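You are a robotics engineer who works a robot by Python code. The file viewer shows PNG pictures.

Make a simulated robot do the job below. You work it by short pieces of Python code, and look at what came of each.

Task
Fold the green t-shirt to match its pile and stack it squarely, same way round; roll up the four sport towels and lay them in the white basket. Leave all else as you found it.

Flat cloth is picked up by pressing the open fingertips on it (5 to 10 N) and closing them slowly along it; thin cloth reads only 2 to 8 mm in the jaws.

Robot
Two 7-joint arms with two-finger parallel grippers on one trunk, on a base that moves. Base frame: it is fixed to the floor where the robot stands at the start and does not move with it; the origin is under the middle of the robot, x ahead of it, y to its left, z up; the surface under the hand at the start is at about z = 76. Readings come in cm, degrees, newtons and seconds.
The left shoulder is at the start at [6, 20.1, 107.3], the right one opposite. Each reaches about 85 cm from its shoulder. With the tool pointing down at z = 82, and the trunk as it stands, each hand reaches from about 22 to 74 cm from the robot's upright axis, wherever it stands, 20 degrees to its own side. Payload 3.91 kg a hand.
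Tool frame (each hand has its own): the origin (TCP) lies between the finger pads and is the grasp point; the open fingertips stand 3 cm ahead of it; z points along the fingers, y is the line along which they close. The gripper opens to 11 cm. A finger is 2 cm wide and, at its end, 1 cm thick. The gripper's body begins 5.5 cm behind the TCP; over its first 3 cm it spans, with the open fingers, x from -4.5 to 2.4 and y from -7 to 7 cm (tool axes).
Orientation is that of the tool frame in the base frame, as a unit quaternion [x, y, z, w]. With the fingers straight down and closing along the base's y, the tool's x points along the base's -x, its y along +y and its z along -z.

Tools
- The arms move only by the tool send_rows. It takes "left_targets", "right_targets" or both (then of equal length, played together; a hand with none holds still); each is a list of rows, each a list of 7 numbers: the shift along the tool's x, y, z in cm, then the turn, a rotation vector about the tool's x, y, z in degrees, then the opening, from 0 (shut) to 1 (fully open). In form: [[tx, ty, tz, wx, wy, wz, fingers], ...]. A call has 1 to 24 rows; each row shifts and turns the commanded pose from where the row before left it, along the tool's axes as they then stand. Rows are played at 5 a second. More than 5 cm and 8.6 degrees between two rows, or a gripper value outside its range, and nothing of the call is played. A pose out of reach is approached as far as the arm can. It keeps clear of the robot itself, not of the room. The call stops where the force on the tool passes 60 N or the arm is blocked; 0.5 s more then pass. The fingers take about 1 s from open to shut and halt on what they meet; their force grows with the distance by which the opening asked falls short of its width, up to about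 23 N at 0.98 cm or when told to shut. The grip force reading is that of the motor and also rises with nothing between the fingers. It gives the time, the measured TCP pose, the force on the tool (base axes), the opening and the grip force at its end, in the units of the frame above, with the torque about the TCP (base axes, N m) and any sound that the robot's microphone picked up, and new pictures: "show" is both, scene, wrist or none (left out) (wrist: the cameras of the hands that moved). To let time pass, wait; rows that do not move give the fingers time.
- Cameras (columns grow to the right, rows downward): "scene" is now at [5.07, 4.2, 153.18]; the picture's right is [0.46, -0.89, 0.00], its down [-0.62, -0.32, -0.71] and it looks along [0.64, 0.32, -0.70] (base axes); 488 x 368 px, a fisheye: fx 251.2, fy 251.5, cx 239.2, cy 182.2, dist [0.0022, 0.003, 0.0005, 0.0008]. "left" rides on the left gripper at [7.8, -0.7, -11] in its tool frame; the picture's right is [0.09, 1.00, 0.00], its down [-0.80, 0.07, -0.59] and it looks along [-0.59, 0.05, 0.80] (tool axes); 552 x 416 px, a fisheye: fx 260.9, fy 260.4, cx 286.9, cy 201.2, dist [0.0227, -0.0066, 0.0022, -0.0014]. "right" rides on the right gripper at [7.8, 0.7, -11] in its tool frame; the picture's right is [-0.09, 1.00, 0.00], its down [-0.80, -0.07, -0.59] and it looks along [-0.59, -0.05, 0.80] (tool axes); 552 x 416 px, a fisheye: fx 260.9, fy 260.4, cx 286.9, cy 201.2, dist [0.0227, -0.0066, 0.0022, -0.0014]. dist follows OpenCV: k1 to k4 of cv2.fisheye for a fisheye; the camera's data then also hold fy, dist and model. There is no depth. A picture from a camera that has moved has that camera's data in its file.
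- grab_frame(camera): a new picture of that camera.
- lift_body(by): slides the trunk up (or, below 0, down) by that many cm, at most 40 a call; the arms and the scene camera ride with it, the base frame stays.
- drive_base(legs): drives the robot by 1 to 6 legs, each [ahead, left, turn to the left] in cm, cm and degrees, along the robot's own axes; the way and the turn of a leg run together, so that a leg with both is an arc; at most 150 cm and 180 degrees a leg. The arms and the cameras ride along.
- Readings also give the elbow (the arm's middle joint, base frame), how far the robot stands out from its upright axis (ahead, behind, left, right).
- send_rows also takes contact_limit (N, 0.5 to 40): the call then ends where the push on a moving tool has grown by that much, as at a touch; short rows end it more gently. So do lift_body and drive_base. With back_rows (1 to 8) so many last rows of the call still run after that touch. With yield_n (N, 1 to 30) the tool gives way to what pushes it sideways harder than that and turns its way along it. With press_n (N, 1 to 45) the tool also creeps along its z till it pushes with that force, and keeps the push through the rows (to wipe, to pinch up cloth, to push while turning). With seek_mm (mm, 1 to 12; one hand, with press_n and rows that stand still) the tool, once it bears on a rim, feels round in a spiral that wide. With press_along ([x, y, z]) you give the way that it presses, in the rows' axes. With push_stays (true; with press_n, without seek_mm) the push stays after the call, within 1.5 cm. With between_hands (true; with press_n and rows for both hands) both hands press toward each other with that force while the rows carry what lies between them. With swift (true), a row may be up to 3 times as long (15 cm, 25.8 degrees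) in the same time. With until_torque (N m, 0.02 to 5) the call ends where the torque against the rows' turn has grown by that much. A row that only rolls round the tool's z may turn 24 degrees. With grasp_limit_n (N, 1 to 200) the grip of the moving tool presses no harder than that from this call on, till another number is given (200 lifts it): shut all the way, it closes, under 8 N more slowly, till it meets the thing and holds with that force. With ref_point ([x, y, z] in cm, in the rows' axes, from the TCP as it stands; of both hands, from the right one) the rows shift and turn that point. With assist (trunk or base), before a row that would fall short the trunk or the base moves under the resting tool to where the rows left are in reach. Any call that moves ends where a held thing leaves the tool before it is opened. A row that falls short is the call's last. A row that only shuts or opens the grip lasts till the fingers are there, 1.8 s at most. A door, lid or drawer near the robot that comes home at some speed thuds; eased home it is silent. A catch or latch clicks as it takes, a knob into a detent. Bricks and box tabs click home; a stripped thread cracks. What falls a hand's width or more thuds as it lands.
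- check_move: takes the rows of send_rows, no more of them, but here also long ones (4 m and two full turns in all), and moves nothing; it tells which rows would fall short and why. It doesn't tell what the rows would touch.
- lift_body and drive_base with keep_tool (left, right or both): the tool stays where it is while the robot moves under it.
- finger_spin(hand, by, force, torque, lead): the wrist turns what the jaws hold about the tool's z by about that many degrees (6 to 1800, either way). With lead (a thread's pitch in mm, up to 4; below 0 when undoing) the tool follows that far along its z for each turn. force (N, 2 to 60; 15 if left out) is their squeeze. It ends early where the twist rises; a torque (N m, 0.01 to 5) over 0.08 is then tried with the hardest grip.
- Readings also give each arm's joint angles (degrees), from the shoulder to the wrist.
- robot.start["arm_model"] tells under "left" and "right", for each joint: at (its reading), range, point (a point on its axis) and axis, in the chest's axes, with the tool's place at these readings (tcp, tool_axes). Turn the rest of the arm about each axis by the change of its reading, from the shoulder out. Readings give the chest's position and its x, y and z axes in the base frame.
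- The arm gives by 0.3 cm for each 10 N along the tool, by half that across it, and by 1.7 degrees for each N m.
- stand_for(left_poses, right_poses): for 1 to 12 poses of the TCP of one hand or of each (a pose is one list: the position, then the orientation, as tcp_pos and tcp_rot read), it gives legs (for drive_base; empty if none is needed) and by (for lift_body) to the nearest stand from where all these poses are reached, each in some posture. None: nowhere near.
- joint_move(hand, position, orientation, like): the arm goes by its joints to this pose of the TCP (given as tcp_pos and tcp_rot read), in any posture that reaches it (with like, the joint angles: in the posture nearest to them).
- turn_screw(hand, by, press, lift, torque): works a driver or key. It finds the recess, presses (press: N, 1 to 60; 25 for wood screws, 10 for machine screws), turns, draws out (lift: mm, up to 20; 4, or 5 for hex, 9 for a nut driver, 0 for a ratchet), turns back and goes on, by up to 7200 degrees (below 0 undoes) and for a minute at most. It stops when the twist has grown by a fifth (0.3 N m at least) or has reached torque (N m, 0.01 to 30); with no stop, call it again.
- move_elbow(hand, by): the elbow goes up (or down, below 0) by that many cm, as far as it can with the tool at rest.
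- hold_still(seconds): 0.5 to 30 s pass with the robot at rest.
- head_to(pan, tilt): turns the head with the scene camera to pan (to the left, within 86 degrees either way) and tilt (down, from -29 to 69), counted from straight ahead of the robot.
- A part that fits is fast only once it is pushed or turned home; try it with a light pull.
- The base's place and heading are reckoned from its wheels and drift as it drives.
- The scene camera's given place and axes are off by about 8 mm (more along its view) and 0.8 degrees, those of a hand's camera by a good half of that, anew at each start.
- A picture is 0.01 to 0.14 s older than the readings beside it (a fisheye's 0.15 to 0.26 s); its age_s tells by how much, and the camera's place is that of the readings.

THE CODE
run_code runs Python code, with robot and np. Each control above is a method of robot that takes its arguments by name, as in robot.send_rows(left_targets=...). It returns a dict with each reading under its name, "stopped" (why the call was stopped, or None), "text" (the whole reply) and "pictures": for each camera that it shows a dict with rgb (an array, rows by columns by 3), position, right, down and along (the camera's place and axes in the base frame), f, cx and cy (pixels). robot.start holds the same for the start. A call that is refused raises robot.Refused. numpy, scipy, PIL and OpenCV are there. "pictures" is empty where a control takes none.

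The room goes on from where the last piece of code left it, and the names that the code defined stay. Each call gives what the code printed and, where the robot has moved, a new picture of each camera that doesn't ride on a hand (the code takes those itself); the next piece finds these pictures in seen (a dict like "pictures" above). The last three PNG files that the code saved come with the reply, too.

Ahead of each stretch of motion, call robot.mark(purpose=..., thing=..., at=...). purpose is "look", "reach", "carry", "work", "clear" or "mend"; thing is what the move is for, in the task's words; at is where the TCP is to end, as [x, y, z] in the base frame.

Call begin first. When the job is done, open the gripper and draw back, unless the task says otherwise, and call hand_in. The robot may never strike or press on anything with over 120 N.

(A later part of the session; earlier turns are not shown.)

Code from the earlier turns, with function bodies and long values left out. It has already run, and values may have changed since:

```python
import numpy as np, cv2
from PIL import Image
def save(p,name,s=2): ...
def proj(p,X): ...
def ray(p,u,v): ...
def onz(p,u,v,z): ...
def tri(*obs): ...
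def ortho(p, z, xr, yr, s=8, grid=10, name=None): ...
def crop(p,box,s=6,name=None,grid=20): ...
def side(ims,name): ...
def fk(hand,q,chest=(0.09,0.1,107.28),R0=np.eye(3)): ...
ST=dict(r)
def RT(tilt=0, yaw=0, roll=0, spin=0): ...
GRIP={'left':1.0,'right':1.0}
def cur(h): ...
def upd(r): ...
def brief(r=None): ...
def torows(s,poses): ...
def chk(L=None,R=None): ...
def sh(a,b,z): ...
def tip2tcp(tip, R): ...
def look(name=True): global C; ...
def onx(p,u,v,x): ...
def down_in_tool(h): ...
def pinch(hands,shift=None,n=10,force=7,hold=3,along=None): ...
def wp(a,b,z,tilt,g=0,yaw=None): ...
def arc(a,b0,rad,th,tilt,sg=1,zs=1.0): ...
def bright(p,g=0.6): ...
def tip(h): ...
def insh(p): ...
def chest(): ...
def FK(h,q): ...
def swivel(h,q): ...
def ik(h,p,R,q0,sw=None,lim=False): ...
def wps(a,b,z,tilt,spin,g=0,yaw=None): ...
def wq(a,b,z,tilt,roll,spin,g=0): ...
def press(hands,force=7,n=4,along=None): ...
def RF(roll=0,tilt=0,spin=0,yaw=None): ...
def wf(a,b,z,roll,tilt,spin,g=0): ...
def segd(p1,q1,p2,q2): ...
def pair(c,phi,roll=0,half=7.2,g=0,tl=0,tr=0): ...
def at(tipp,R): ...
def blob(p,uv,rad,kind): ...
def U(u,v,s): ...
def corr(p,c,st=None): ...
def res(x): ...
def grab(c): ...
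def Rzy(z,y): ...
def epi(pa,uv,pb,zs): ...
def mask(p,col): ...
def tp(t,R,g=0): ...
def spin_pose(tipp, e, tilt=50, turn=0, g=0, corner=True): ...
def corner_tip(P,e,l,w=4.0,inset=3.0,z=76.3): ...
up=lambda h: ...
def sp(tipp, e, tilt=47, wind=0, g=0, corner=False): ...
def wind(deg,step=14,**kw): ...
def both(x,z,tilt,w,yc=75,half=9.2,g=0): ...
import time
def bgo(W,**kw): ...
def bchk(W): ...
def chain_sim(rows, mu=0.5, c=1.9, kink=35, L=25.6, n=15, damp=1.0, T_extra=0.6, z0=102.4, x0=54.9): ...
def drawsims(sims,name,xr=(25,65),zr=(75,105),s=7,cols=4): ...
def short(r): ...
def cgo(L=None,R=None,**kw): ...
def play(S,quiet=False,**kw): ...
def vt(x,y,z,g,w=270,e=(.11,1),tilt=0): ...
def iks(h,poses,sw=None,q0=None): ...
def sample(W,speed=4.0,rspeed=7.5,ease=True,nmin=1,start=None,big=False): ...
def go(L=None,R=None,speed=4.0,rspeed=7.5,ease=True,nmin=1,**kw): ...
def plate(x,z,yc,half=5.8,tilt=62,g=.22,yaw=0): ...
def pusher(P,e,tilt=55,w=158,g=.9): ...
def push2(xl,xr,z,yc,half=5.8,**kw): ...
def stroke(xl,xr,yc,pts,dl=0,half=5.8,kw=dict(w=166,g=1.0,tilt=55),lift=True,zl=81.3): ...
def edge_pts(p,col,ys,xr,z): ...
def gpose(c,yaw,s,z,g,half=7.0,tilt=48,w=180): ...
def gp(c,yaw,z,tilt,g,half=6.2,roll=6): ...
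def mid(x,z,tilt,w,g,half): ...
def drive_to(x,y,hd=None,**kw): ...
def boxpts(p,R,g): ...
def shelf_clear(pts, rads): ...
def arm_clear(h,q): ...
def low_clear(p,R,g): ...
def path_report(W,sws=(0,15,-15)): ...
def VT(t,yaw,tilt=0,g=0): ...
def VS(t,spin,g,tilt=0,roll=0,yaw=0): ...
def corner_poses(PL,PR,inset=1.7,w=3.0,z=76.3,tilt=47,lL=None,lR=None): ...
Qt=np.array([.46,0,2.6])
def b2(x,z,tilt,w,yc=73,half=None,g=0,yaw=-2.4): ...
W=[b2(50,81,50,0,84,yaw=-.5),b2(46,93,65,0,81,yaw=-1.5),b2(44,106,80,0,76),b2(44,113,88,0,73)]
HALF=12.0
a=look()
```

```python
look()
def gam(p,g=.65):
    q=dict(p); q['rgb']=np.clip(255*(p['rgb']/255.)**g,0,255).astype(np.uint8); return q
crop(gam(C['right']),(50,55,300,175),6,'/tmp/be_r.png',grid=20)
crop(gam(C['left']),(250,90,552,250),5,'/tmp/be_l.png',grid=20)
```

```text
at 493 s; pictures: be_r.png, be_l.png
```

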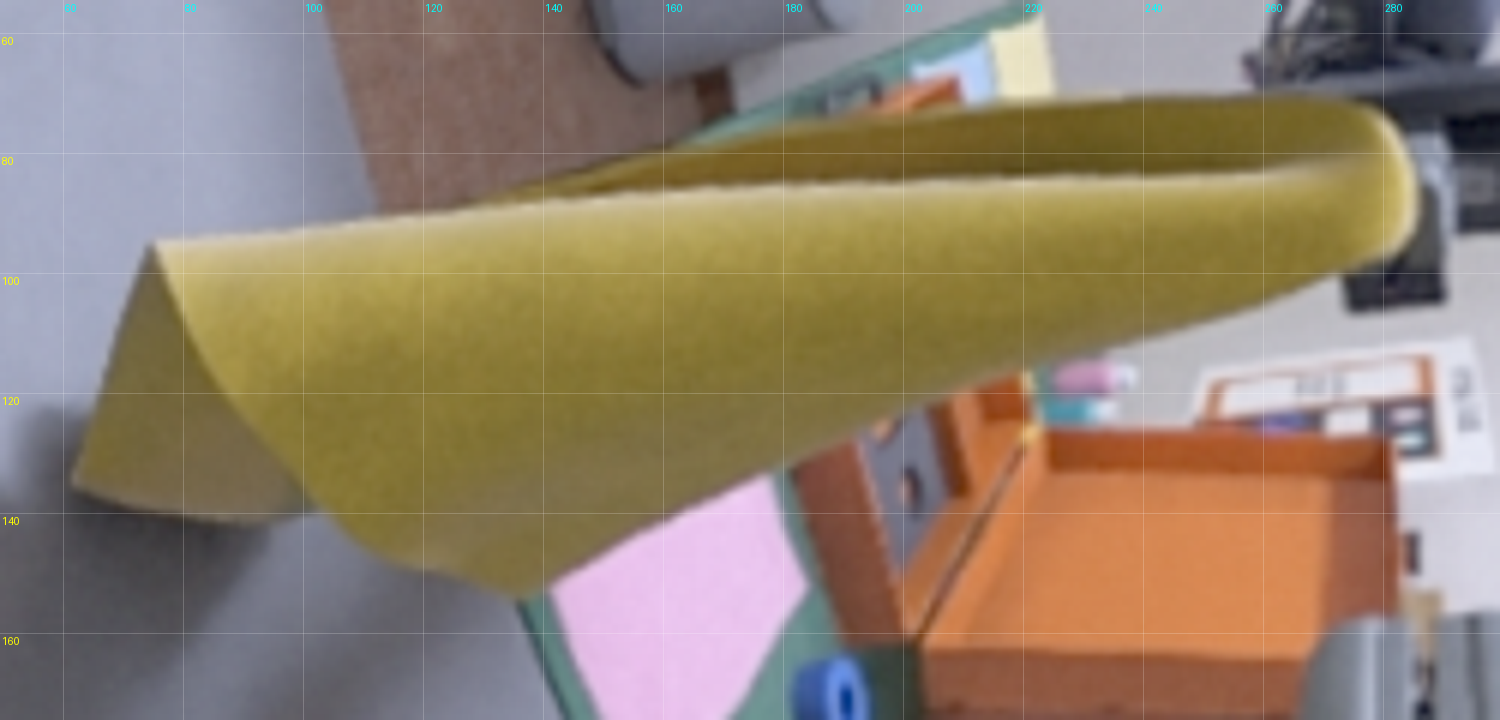

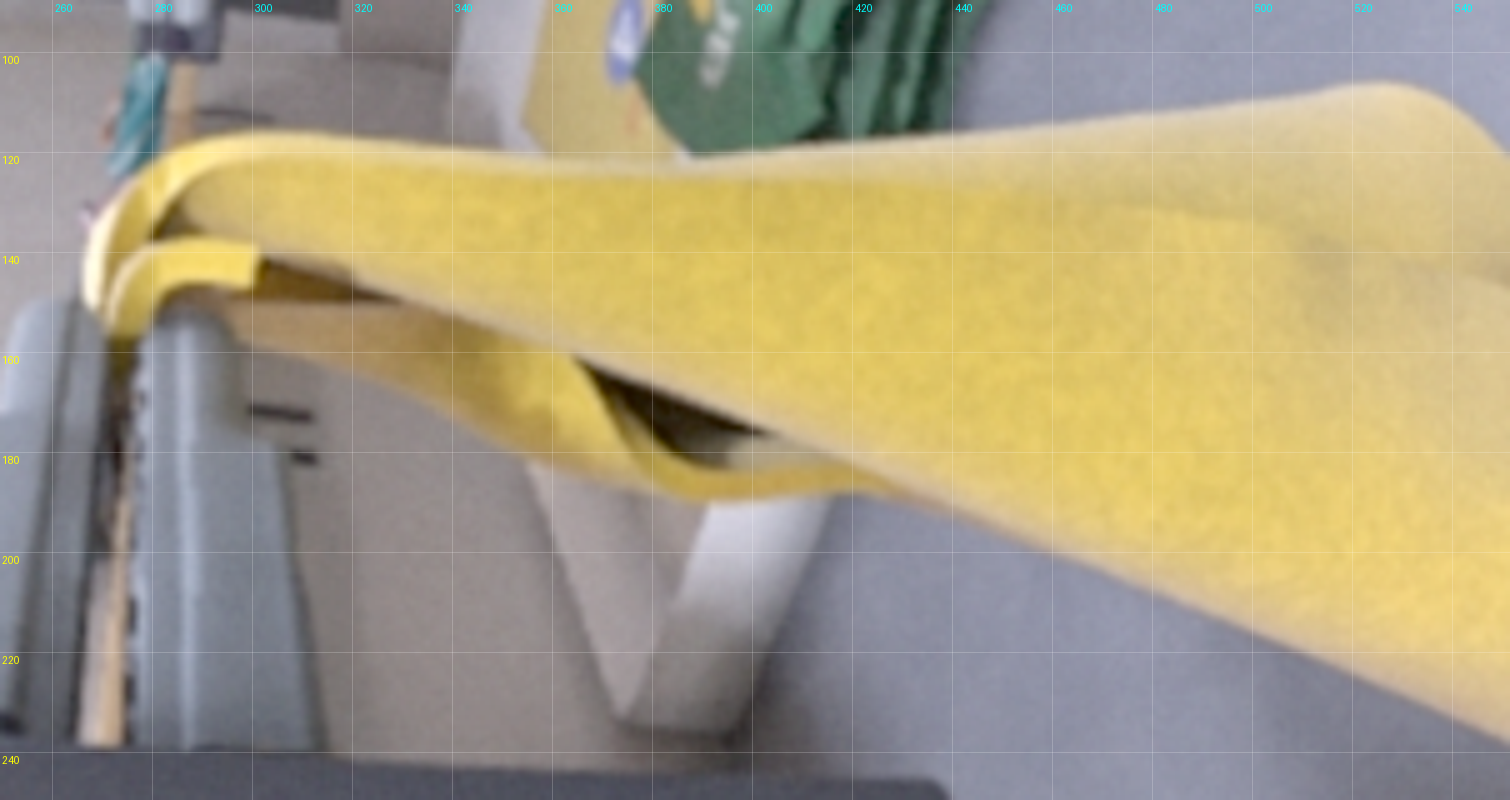

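```python
eL=(-.04,-1); eR=(.04,1)
wl=93
Lw=[sp((50,91,116),eL,75,wl),sp((54,96,116),eL,62,wl)]
Rw=[sp((45,53,108),eR,70,50,.2),sp((47,45,99),eR,50,0,.42)]
L2=[sp((51.5,90.5,111.5),eL,56,wl),sp((45.5,77,96),eL,45,wl),sp((39,63,79.5),eL,35,wl)]
chk(Lw+L2,Rw+[Rw[-1]]*3)
robot.mark(purpose='mend',thing='yellow sport towel',at=[39,65,82])
cgo(Lw,Rw,speed=2.2,rspeed=8,quiet=True)
print(ST['left_opening'])
time.sleep(1.0)
cgo(L=L2,speed=3.4)
look(); ortho(C['scene'],77,(24,66),(52,104),s=16,grid=5,name='/tmp/bf_o.png'); save(C['left'],'/tmp/bf_l.png',2)
```

```text
every row is in reach
0.32
t 502.7 stopped: None
left [38.9  64.56 82.14] z [-0.02 -0.58 -0.82] y [-0.02  0.82 -0.58] F [-1.9, 1.4, 0.0] open 0.32 gf 22.5 elb [34.7, 94.9, 123.8] q [-4.5, 60.0, 15.9, 107.8, 6.7, 9.6, 8.9]
right [ 46.93  42.6  100.88] z [ 0.03  0.77 -0.64] y [-1.    0.04  0.  ] F [0.1, 0.5, -0.3] open 4.7 gf 0.1 elb [21.6, 36.6, 131.0] q [17.0, 35.6, -10.9, 79.3, 32.9, 82.4, -126.6]
["left joints allow a turn about the tool's z of: [250.0, -220.0]"]
at 503 s; pictures: scene, bf_o.png, bf_l.png
```

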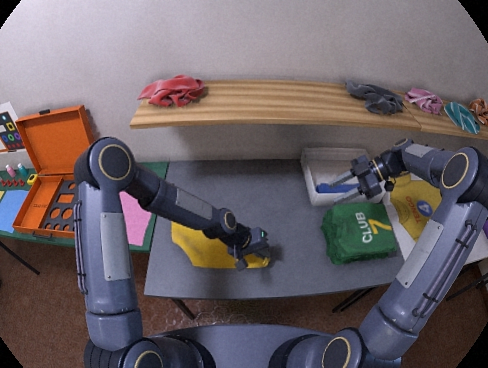

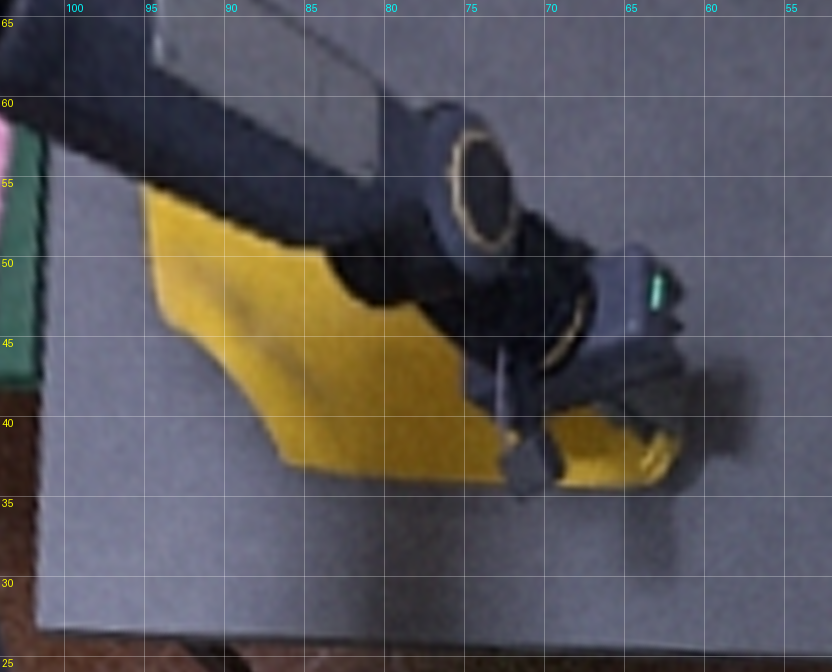

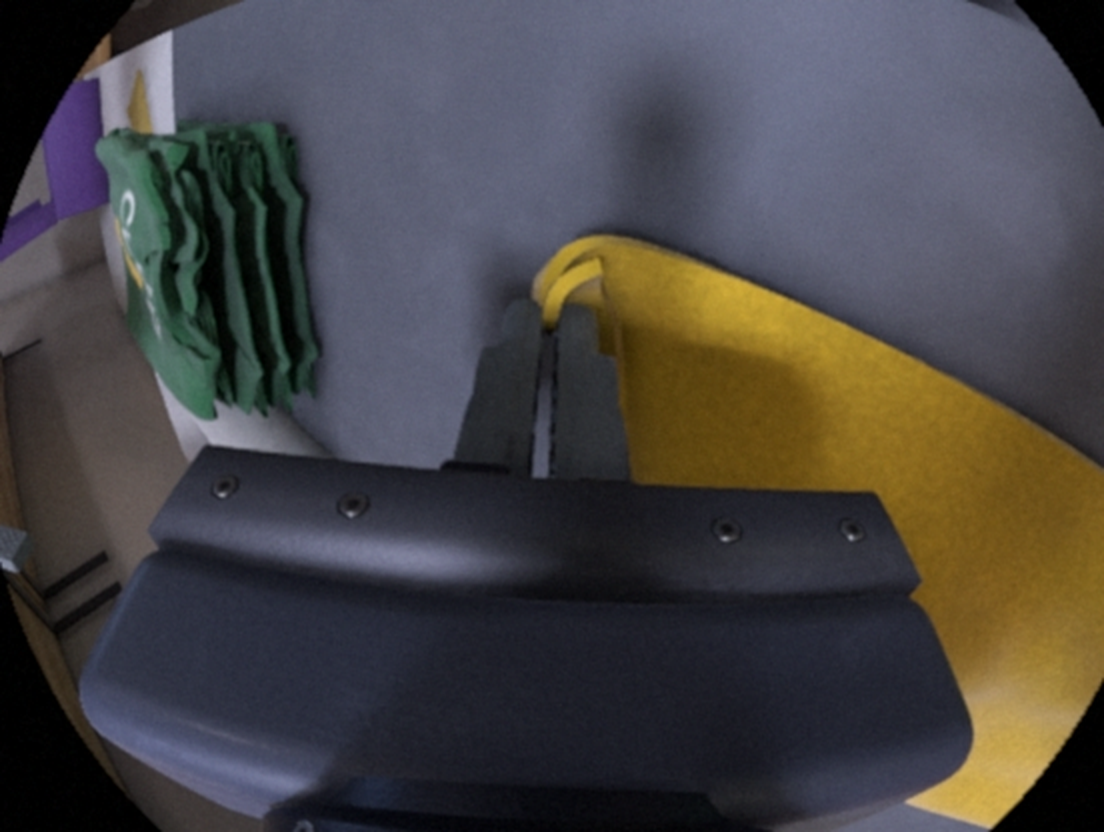

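```python
r=upd(robot.send_rows(left_targets=[[0,0,0,0,0,0,.25]])); GRIP['left']=.25
Lw=[sp((39,61,80.5),eL,33,90,.25),sp((41,65,87),eL,30,75,.35),sp((48,91,89),eL,22,0,.42)]
robot.mark(purpose='reach',thing='yellow sport towel',at=[50,85,82])
cgo(L=Lw,speed=4.2,rspeed=10)
look(); ortho(C['scene'],77,(24,70),(52,104),s=16,grid=5,name='/tmp/bg_o.png'); save(C['left'],'/tmp/bg_l.png',2)
```

```text
t 507.0 stopped: None
left [48.09 92.11 91.8 ] z [-0.02 -0.37 -0.93] y [ 1.   -0.04 -0.01] F [-1.2, 0.9, 0.0] open 4.67 gf 0.1 elb [24.5, 111.6, 127.4] q [32.6, 40.0, 32.6, 95.6, -23.6, 51.8, -80.6]
right [ 46.91  42.67 100.93] z [ 0.03  0.76 -0.64] y [-1.    0.04  0.  ] F [0.2, 0.4, -0.4] open 4.7 gf 0.0 elb [21.6, 36.6, 131.0] q [17.0, 35.6, -10.9, 79.3, 32.8, 82.4, -126.6]
["left joints allow a turn about the tool's z of: [120.0, -310.0]"]
at 507 s; pictures: scene, bg_o.png, bg_l.png
```

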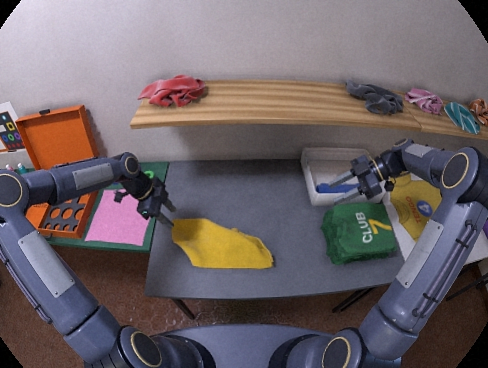

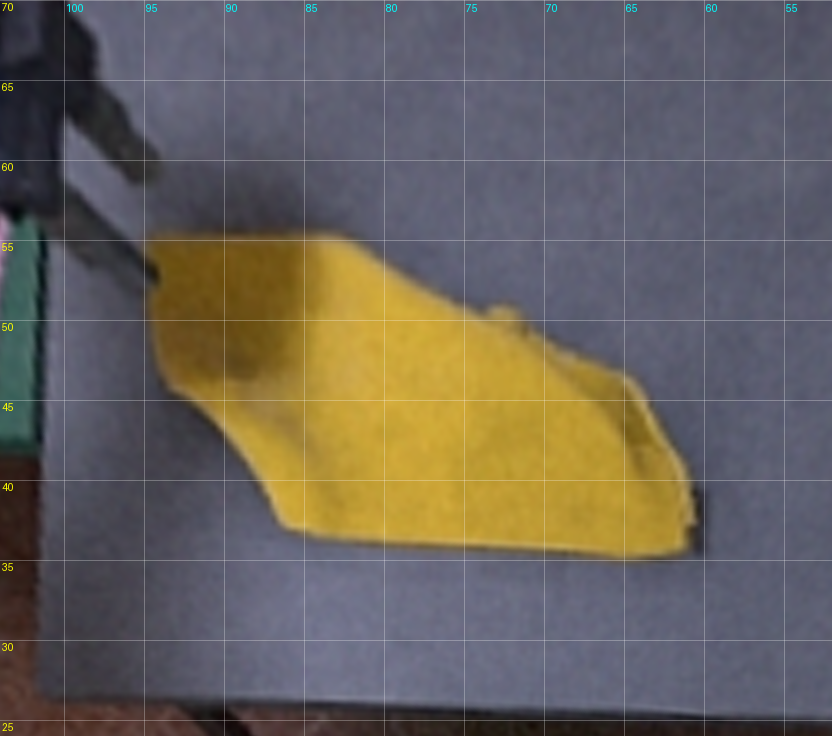

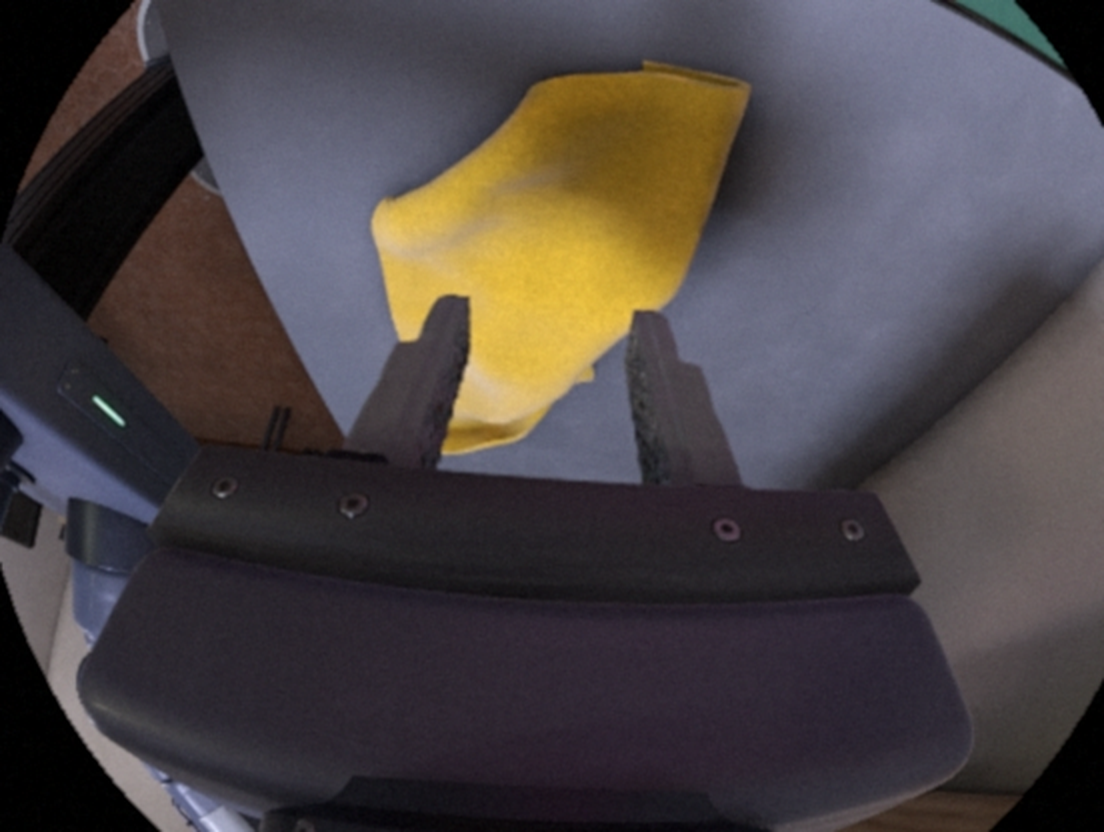

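```python
def vpose(x,y,z,g,s,roll=12,yaw=0):
    # upright hand, camera outward, jaws along x; s=+1 left, -1 right; z = lowest finger corner
    R=RT(0,yaw,-s*roll,-s*90); return (tip2tcp((x,y,z),R),R,g)
Lw=[vpose(42,86,86,.4,1),vpose(39.5,82.5,81,.38,1,yaw=-4)]
Rw=[vpose(42,58,90,.4,-1,roll=25),vpose(38.5,64.5,81,.38,-1,yaw=-4)]
robot.mark(purpose='mend',thing='yellow sport towel',at=[39,74,79.5])
cgo(Lw,Rw,speed=4)
look(); side([ortho(C[c],76.4,(30,54),(54,96),s=17,grid=2) for c in ('left','right')],'/tmp/bh_o.png'); side([Image.fromarray(C[c]['rgb']).resize((736,555)) for c in ('left','right')],'/tmp/bh_lr.png')
```

```text
t 509.4 stopped: None
left [39.45 82.45 84.02] z [-0.02 -0.2  -0.98] y [ 1.   -0.08 -0.  ] F [-0.6, 0.3, -0.1] open 4.35 gf 0.1 elb [29.3, 102.9, 128.7] q [8.1, 44.5, 16.3, 115.2, -42.9, 29.5, -48.7]
right [38.56 64.7  84.13] z [ 0.02  0.21 -0.98] y [-1.    0.07 -0.  ] F [0.6, 0.6, 0.0] open 4.1 gf 0.0 elb [25.7, 55.1, 132.5] q [-29.0, 48.5, -19.3, 113.6, 17.3, 22.3, -89.2]
["left joints allow a turn about the tool's z of: [140.0, -310.0]", "right joints allow a turn about the tool's z of: [300.0, -150.0]"]
at 509 s; pictures: scene, bh_o.png, bh_lr.png
```

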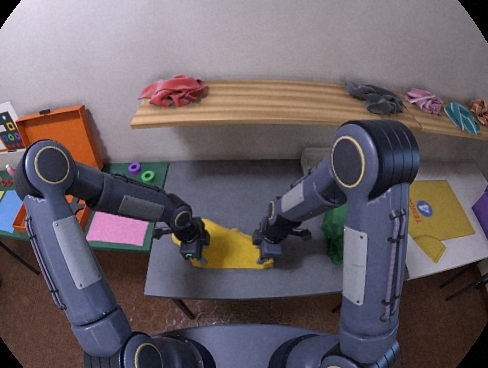

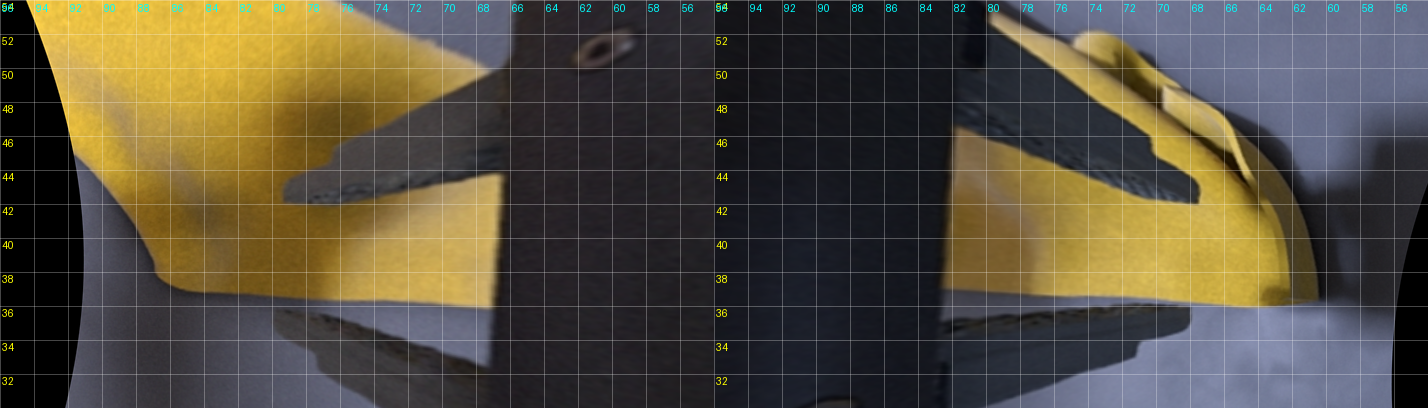

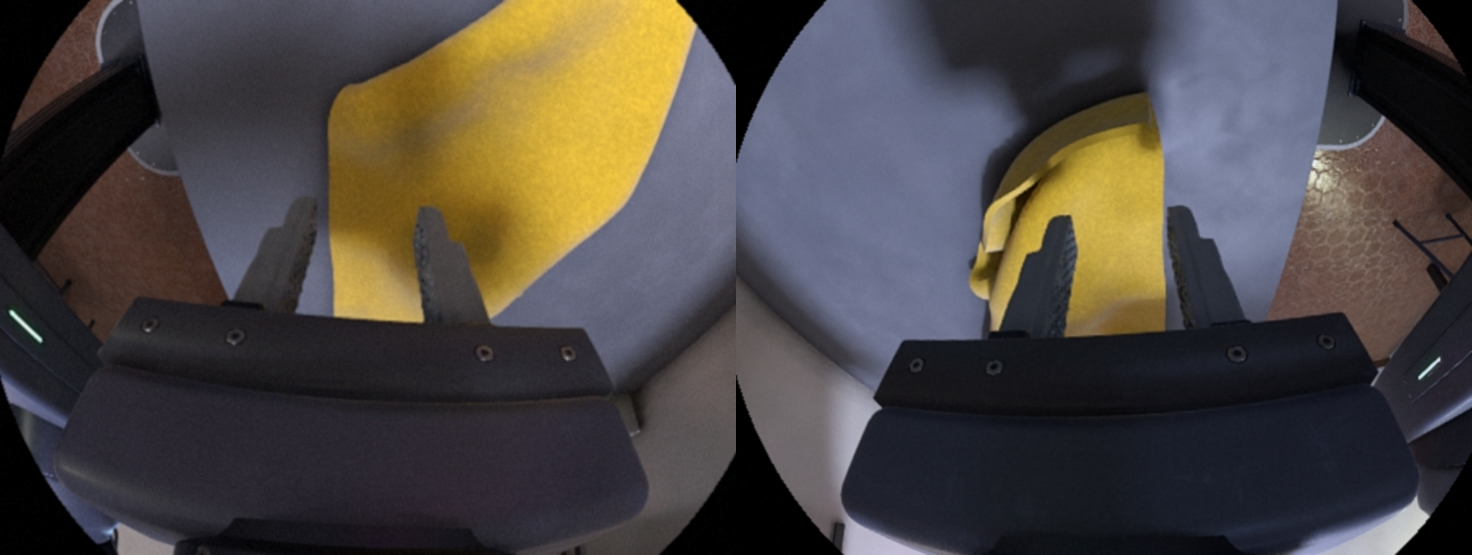

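```python
cgo([vpose(39.4,81.5,76.7,.365,1,yaw=-2.5)],[vpose(38.7,66,76.7,.365,-1,yaw=-2.5)],speed=2,quiet=True)
r=press(['left','right'],force=6,n=3); print(tip('left'),tip('right'))
pinch(['left','right'],n=7,force=7,hold=3)
def vp2(c,phi,z,half,g=0,roll=12):
    a=np.radians(phi); u=np.array([-np.sin(a),np.cos(a)]); c=np.array(c,float)
    return vpose(*(c+half*u),z,g,1,roll,phi),vpose(*(c-half*u),z,g,-1,roll,phi)
hl=np.linalg.norm((tip('left')-tip('right'))[:2])/2; print(hl)
W=[vp2((41,74.5),-2.5,84,hl),vp2((45,77),5,97,hl),vp2((46,80),15,106,hl)]
bgo(W,speed=3)
time.sleep(1); look(); crop(C['scene'],(120,130,320,300),5,'/tmp/bi_s.png'); side([Image.fromarray(C[c]['rgb']).resize((736,555)) for c in ('left','right')],'/tmp/bi_lr.png')
```

```text
[39.48 81.47 76.34] [38.78 66.02 76.29]
t 520.2 stopped: None
left [39.54 81.37 79.45] z [-0.   -0.21 -0.98] y [ 1.   -0.04  0.01] F [0.7, 0.5, 7.0] open 0.8 gf 3.8 elb [32.2, 100.2, 126.2] q [4.0, 51.8, 9.6, 113.7, -47.4, 21.1, -42.7]
right [38.85 66.13 79.36] z [ 0.02  0.21 -0.98] y [-1.    0.04 -0.01] F [1.4, 1.5, 7.1] open 0.8 gf 3.6 elb [29.2, 56.0, 128.8] q [-25.0, 56.7, -14.9, 110.8, 17.2, 16.0, -90.5]
["left joints allow a turn about the tool's z of: [150.0, -320.0]", "right joints allow a turn about the tool's z of: [310.0, -150.0]"]
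7.737284064466464
t 523.4 stopped: None
left [ 44.01  87.36 108.85] z [ 0.05 -0.19 -0.98] y [ 0.97  0.26 -0.  ] F [-0.4, 0.5, -0.3] open 0.42 gf 23.0 elb [15.8, 105.1, 136.7] q [11.7, 17.4, 28.0, 96.4, -19.0, 68.1, -50.8]
right [ 48.06  72.54 108.81] z [-0.05  0.2  -0.98] y [-0.97 -0.25  0.  ] F [0.5, 0.3, 0.0] open 0.42 gf 23.0 elb [20.8, 56.7, 135.8] q [-40.5, 41.8, -20.7, 71.0, 7.5, 76.0, -84.9]
["left joints allow a turn about the tool's z of: [160.0, -230.0]", "right joints allow a turn about the tool's z of: [290.0, -100.0]"]
at 527 s; pictures: scene, bi_s.png, bi_lr.png
```

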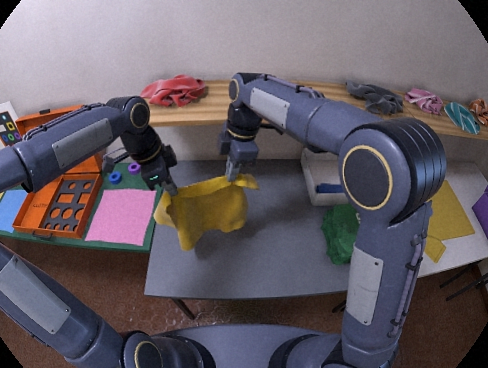

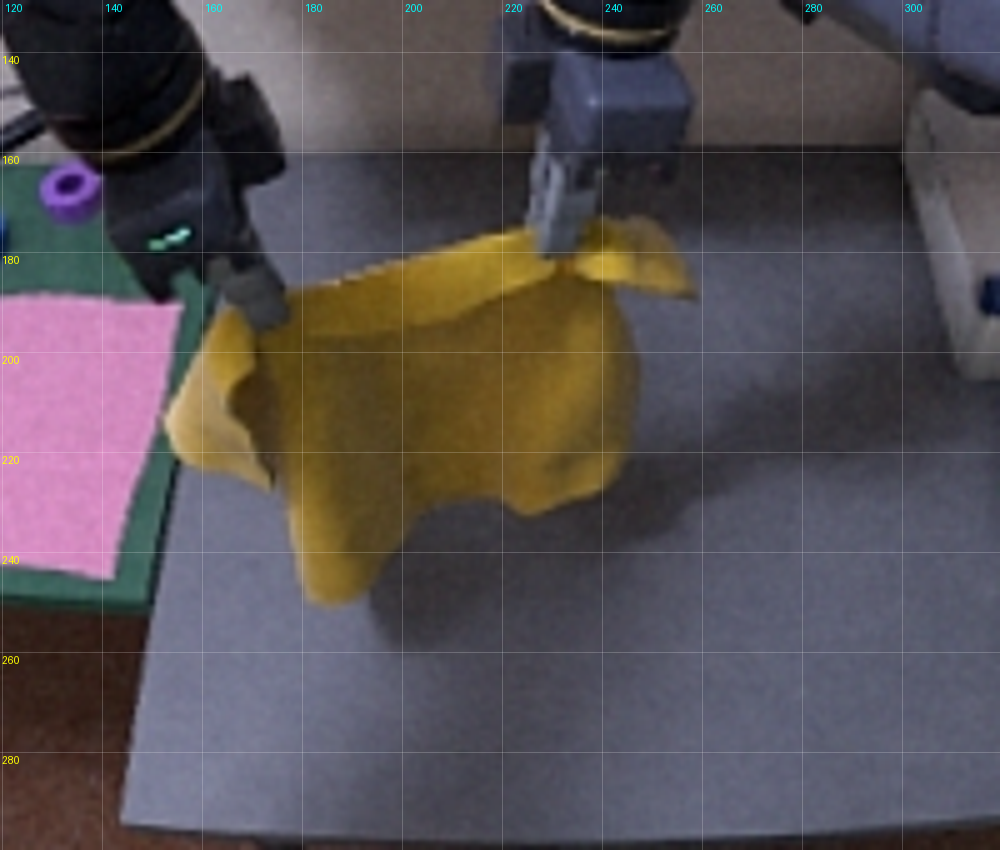

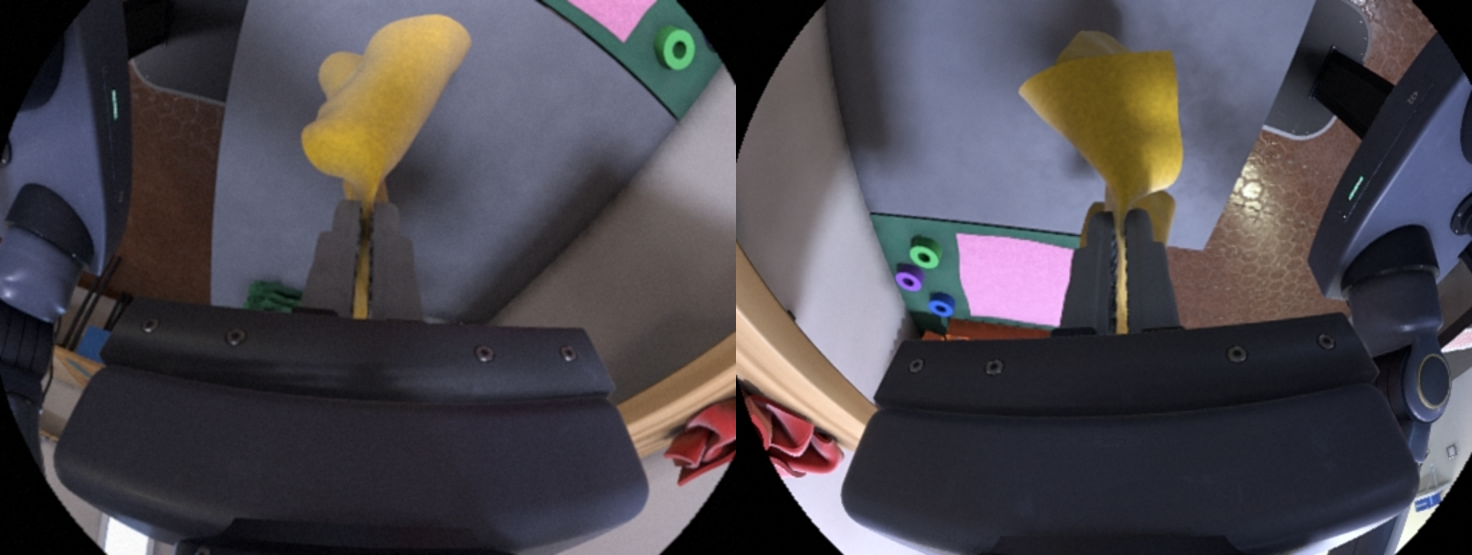

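```python
W1=[vp2((43,85),48,106,hl,roll=8),vp2((41,89.5),80,105.5,hl,roll=4)]
W2=[vp2((40.8,85.5),80,100.3,hl,roll=4),vp2((40.2,75.5),80,89,hl,roll=4),vp2((39.5,66),80,78.3,hl,roll=4)]
r=bchk(W1+W2)
S=sample({'left':[w[0] for w in W1+W2],'right':[w[1] for w in W1+W2]})
print(min(shelf_clear(boxpts(*s),0) for s in S['right']))
```

```text
every row is in reach
2.2849047101066517
at 527 s; pictures: scene
```

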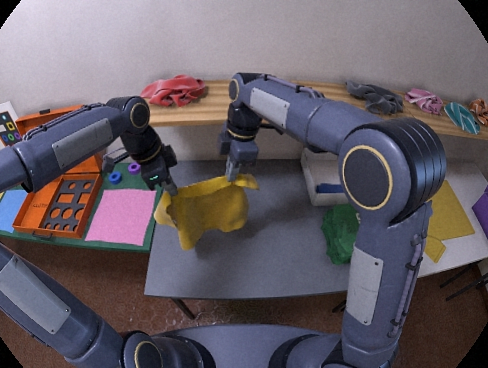

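```python
bgo(W1,speed=3,rspeed=7,quiet=True)
time.sleep(.6)
bgo(W2,speed=3.4)
look(); ortho(C['scene'],77,(18,70),(50,104),s=15,grid=5,name='/tmp/bj_o.png'); side([Image.fromarray(C[c]['rgb']).resize((736,555)) for c in ('left','right')],'/tmp/bj_lr.png')
```

```text
t 534.8 stopped: None
left [31.72 67.22 81.26] z [ 0.07 -0.01 -1.  ] y [0.18 0.98 0.  ] F [4.5, -0.5, -0.3] open 0.42 gf 23.3 elb [30.5, 84.2, 128.1] q [-28.7, 59.3, 11.5, 113.7, -63.0, 32.2, 88.2]
right [47.12 64.53 81.15] z [-0.08  0.01 -1.  ] y [-0.17 -0.99  0.  ] F [-4.2, 1.3, 0.1] open 0.42 gf 23.2 elb [31.1, 56.1, 126.3] q [-22.4, 61.2, -11.8, 87.9, -10.9, 41.6, -147.7]
["left joints allow a turn about the tool's z of: [270.0, -190.0]", "right joints allow a turn about the tool's z of: [170.0, -50.0]"]
at 535 s; pictures: scene, bj_o.png, bj_lr.png
```

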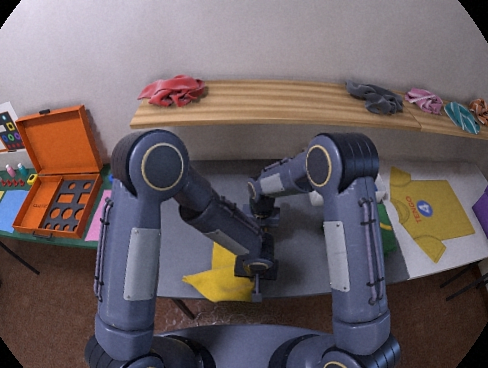

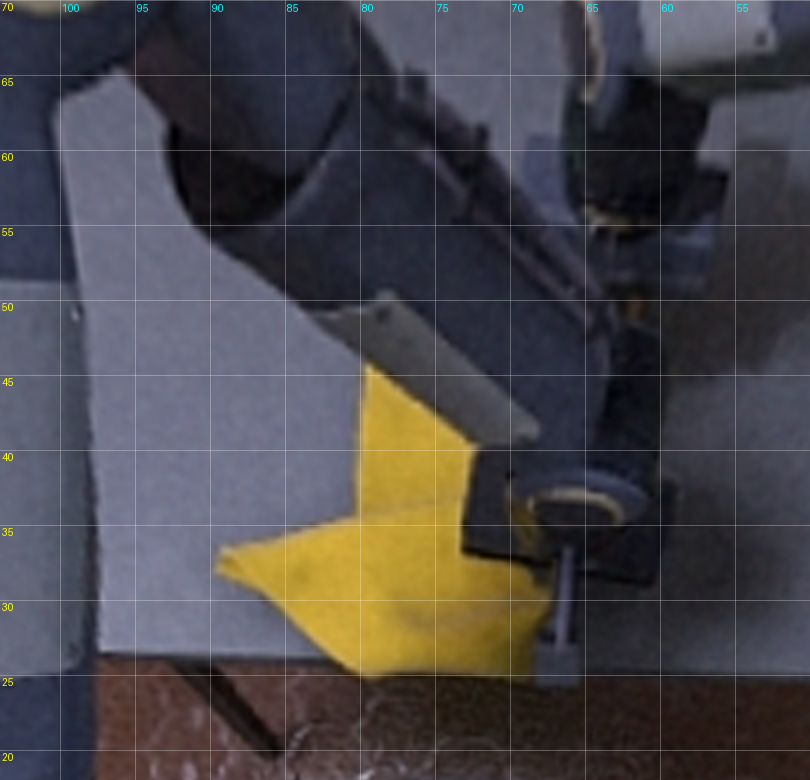

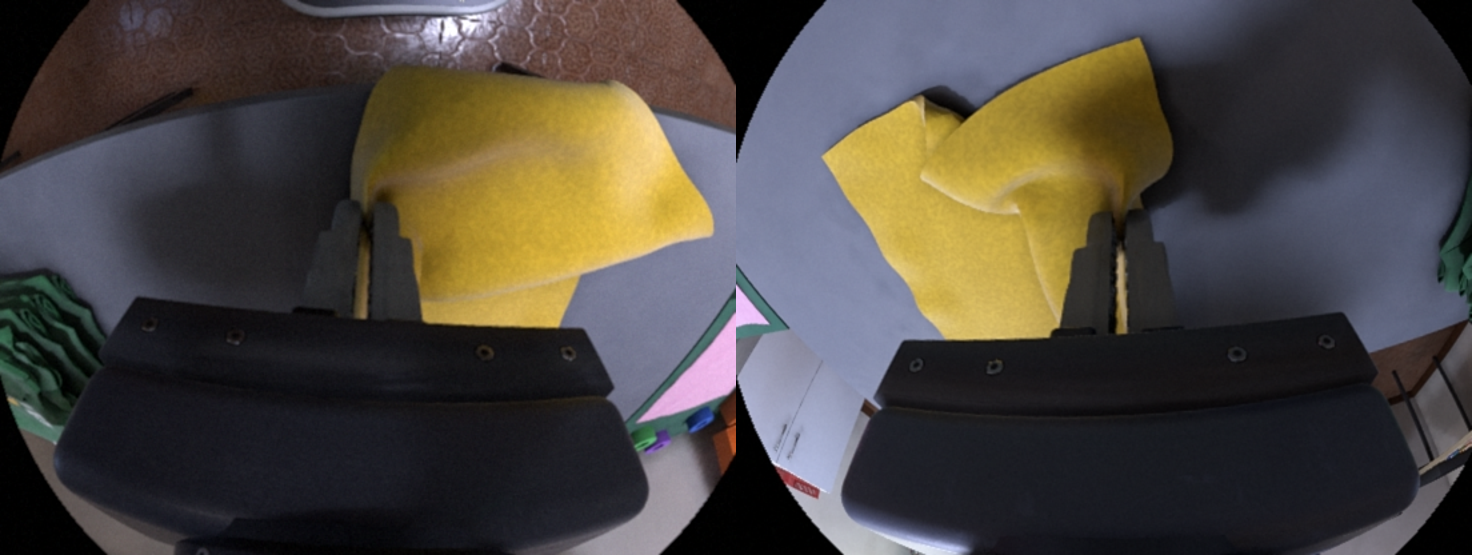

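```python
p=C['right']
P=lambda u,v,z=76.4: onz(p,(u-736)*.75,v*.75,z)
for nm,uv in {'L':(1141,38),'L hem':(1040,72),'L side':(1165,125),'B':(823,157),'B hem':(880,120),'B side':(880,250)}.items(): print(nm,P(*uv))
ortho(p,76.4,(38,62),(56,88),s=26,grid=2,name='/tmp/bk_o.png')
```

```text
L [54.88 61.5  76.4 ]
L hem [54.67 65.91 76.4 ]
L side [50.86 61.39 76.4 ]
B [55.82 79.59 76.4 ]
B hem [55.79 74.42 76.4 ]
B side [48.81 79.91 76.4 ]
at 535 s; pictures: bk_o.png
```

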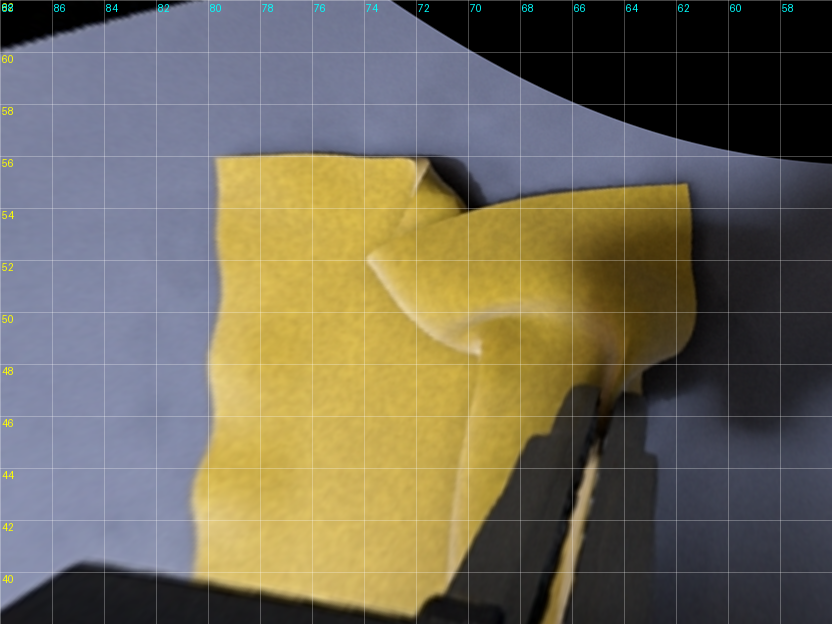

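```python
r=upd(robot.send_rows(left_targets=[[0,0,0,0,0,0,.25]],right_targets=[[0,0,0,0,0,0,.25]])); GRIP['left']=GRIP['right']=.25
eL,eR=(0,-1),(0,1)
Lw=[vpose(32,68,83.5,.3,1,6,76),vpose(43,79,86,.4,1,22,35),sp((52.8,80.5,79.5),eL,48,0,.455,True)]
Rw=[vpose(47,64,83.5,.3,-1,6,76),vpose(49,61,85,.4,-1,22,35),sp((51.8,60.5,79.5),eR,48,0,.455,True)]
robot.mark(purpose='reach',thing='yellow sport towel',at=[52.3,70.5,79])
cgo(Lw,Rw,speed=3.5)
look(); side([Image.fromarray(C[c]['rgb']).crop((130,40,430,240)).resize((750,500),Image.BICUBIC) for c in ('left','right')],'/tmp/bl_lr.png'); ortho(C['scene'],76.5,(36,62),(52,90),s=22,grid=5,name='/tmp/bl_o.png')
```

```text
t 540.7 stopped: None
left [52.85 82.34 82.2 ] z [-0.01 -0.74 -0.67] y [ 1.   -0.   -0.01] F [-2.8, 1.5, 0.4] open 4.83 gf 0.0 elb [29.3, 116.3, 104.6] q [46.7, 79.6, 60.9, 82.4, -44.0, 51.3, -75.1]
right [52.17 59.03 82.36] z [-0.    0.74 -0.67] y [-1. -0.  0.] F [0.2, 0.5, -0.2] open 4.86 gf 0.1 elb [32.3, 40.6, 120.3] q [10.1, 62.0, -1.8, 78.3, 36.3, 53.8, -128.9]
["left joints allow a turn about the tool's z of: [110.0, -310.0]", "right joints allow a turn about the tool's z of: [310.0, -100.0]"]
at 541 s; pictures: scene, bl_lr.png, bl_o.png
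```

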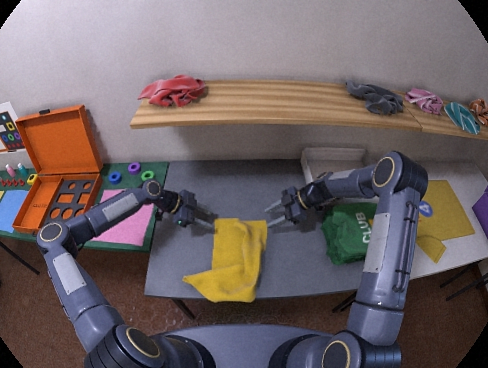

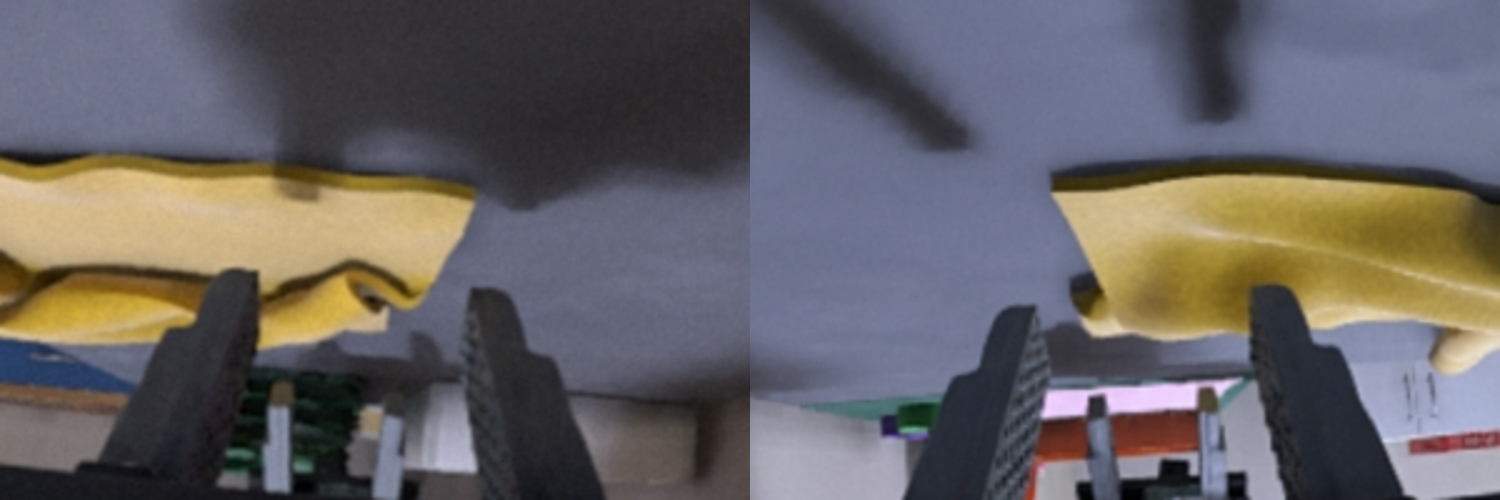

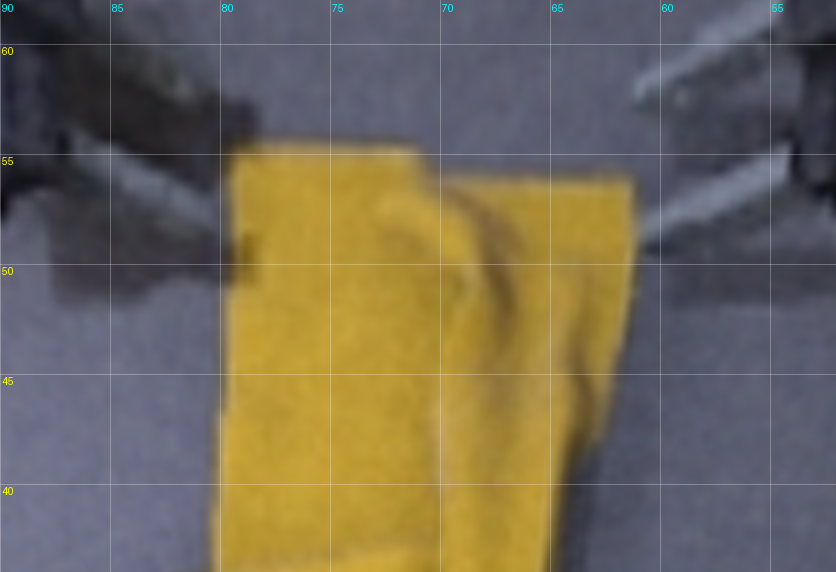

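```python
print(onz(C['left'],319.6,120,76.35),onz(C['right'],251.2,116.4,76.5))
PL=np.array([55.9,79.65]); PR=np.array([54.3,61.3])
def cpose(P,e,l,inset=1.5,w=5.0,z=76.3,tilt=48): return sp(corner_tip(P,e,l,w,inset,z),e,tilt,0,w/11,True)
W=[(cpose(PL,(-.03,-1),(-1,.03),z=76.6),cpose(PR,(.04,1),(-1,.08),z=76.6))]
bgo(W,speed=1.4,quiet=True)
r=press(['left','right'],force=6,n=3); brief(r); print(tip('left'),tip('right'))
look(); side([Image.fromarray(C[c]['rgb']).crop((130,60,430,240)).resize((750,450),Image.BICUBIC) for c in ('left','right')],'/tmp/bm_lr.png')
```

```text
[55.34 79.34 76.35] [54.21 60.42 76.5 ]
t 542.6 stopped: None
left [52.82 79.91 78.99] z [-0.02 -0.74 -0.67] y [ 1.   -0.03  0.  ] F [-2.3, 1.5, 6.2] open 4.83 gf 0.0 elb [30.4, 114.6, 102.1] q [44.4, 84.9, 59.5, 79.8, -47.0, 49.5, -76.3]
right [51.19 61.43 79.  ] z [ 0.03  0.74 -0.67] y [-1.    0.03 -0.  ] F [0.3, 0.2, 5.2] open 4.9 gf 0.2 elb [33.3, 40.8, 118.3] q [10.9, 65.9, 0.6, 80.8, 38.8, 46.4, -131.6]
["left joints allow a turn about the tool's z of: [100.0, -310.0]", "right joints allow a turn about the tool's z of: [320.0, -100.0]"]
[52.78 78.28 76.32] [51.25 63.06 76.33]
at 543 s; pictures: scene, bm_lr.png
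```

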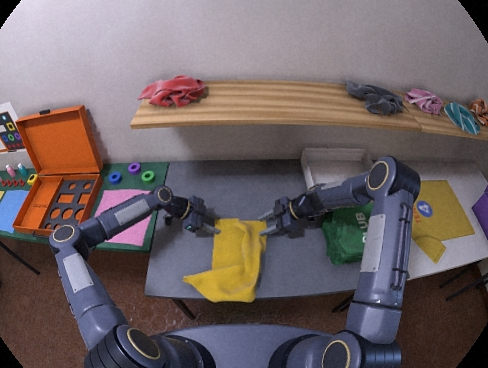

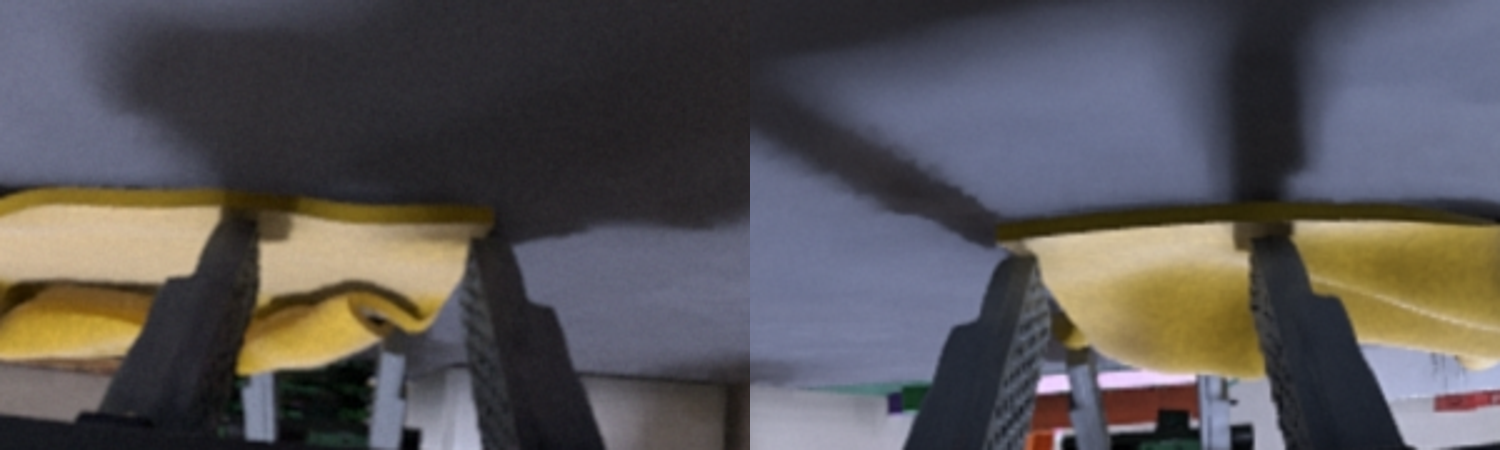

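```python
import inspect
look()
save(C['scene']['rgb'],'s.png') if False else None
```

```text
at 543 s; pictures: none, as the robot has not moved
```

```python
print(Qt)
brief()
from PIL import Image
for k in ['scene','left','right']:
    Image.fromarray(C[k]['rgb']).resize((C[k]['rgb'].shape[1]*2,C[k]['rgb'].shape[0]*2),Image.LANCZOS).save(f'/tmp/{k}.png')
```

```text
[0.46 0.   2.6 ]
t 542.6 stopped: None
left [52.82 79.91 78.99] z [-0.02 -0.74 -0.67] y [ 1.   -0.03  0.  ] F [-2.3, 1.5, 6.2] open 4.83 gf 0.0 elb [30.4, 114.6, 102.1] q [44.4, 84.9, 59.5, 79.8, -47.0, 49.5, -76.3]
right [51.19 61.43 79.  ] z [ 0.03  0.74 -0.67] y [-1.    0.03 -0.  ] F [0.3, 0.2, 5.2] open 4.9 gf 0.2 elb [33.3, 40.8, 118.3] q [10.9, 65.9, 0.6, 80.8, 38.8, 46.4, -131.6]
["left joints allow a turn about the tool's z of: [100.0, -310.0]", "right joints allow a turn about the tool's z of: [320.0, -100.0]"]
at 543 s; pictures: scene.png, left.png, right.png
```

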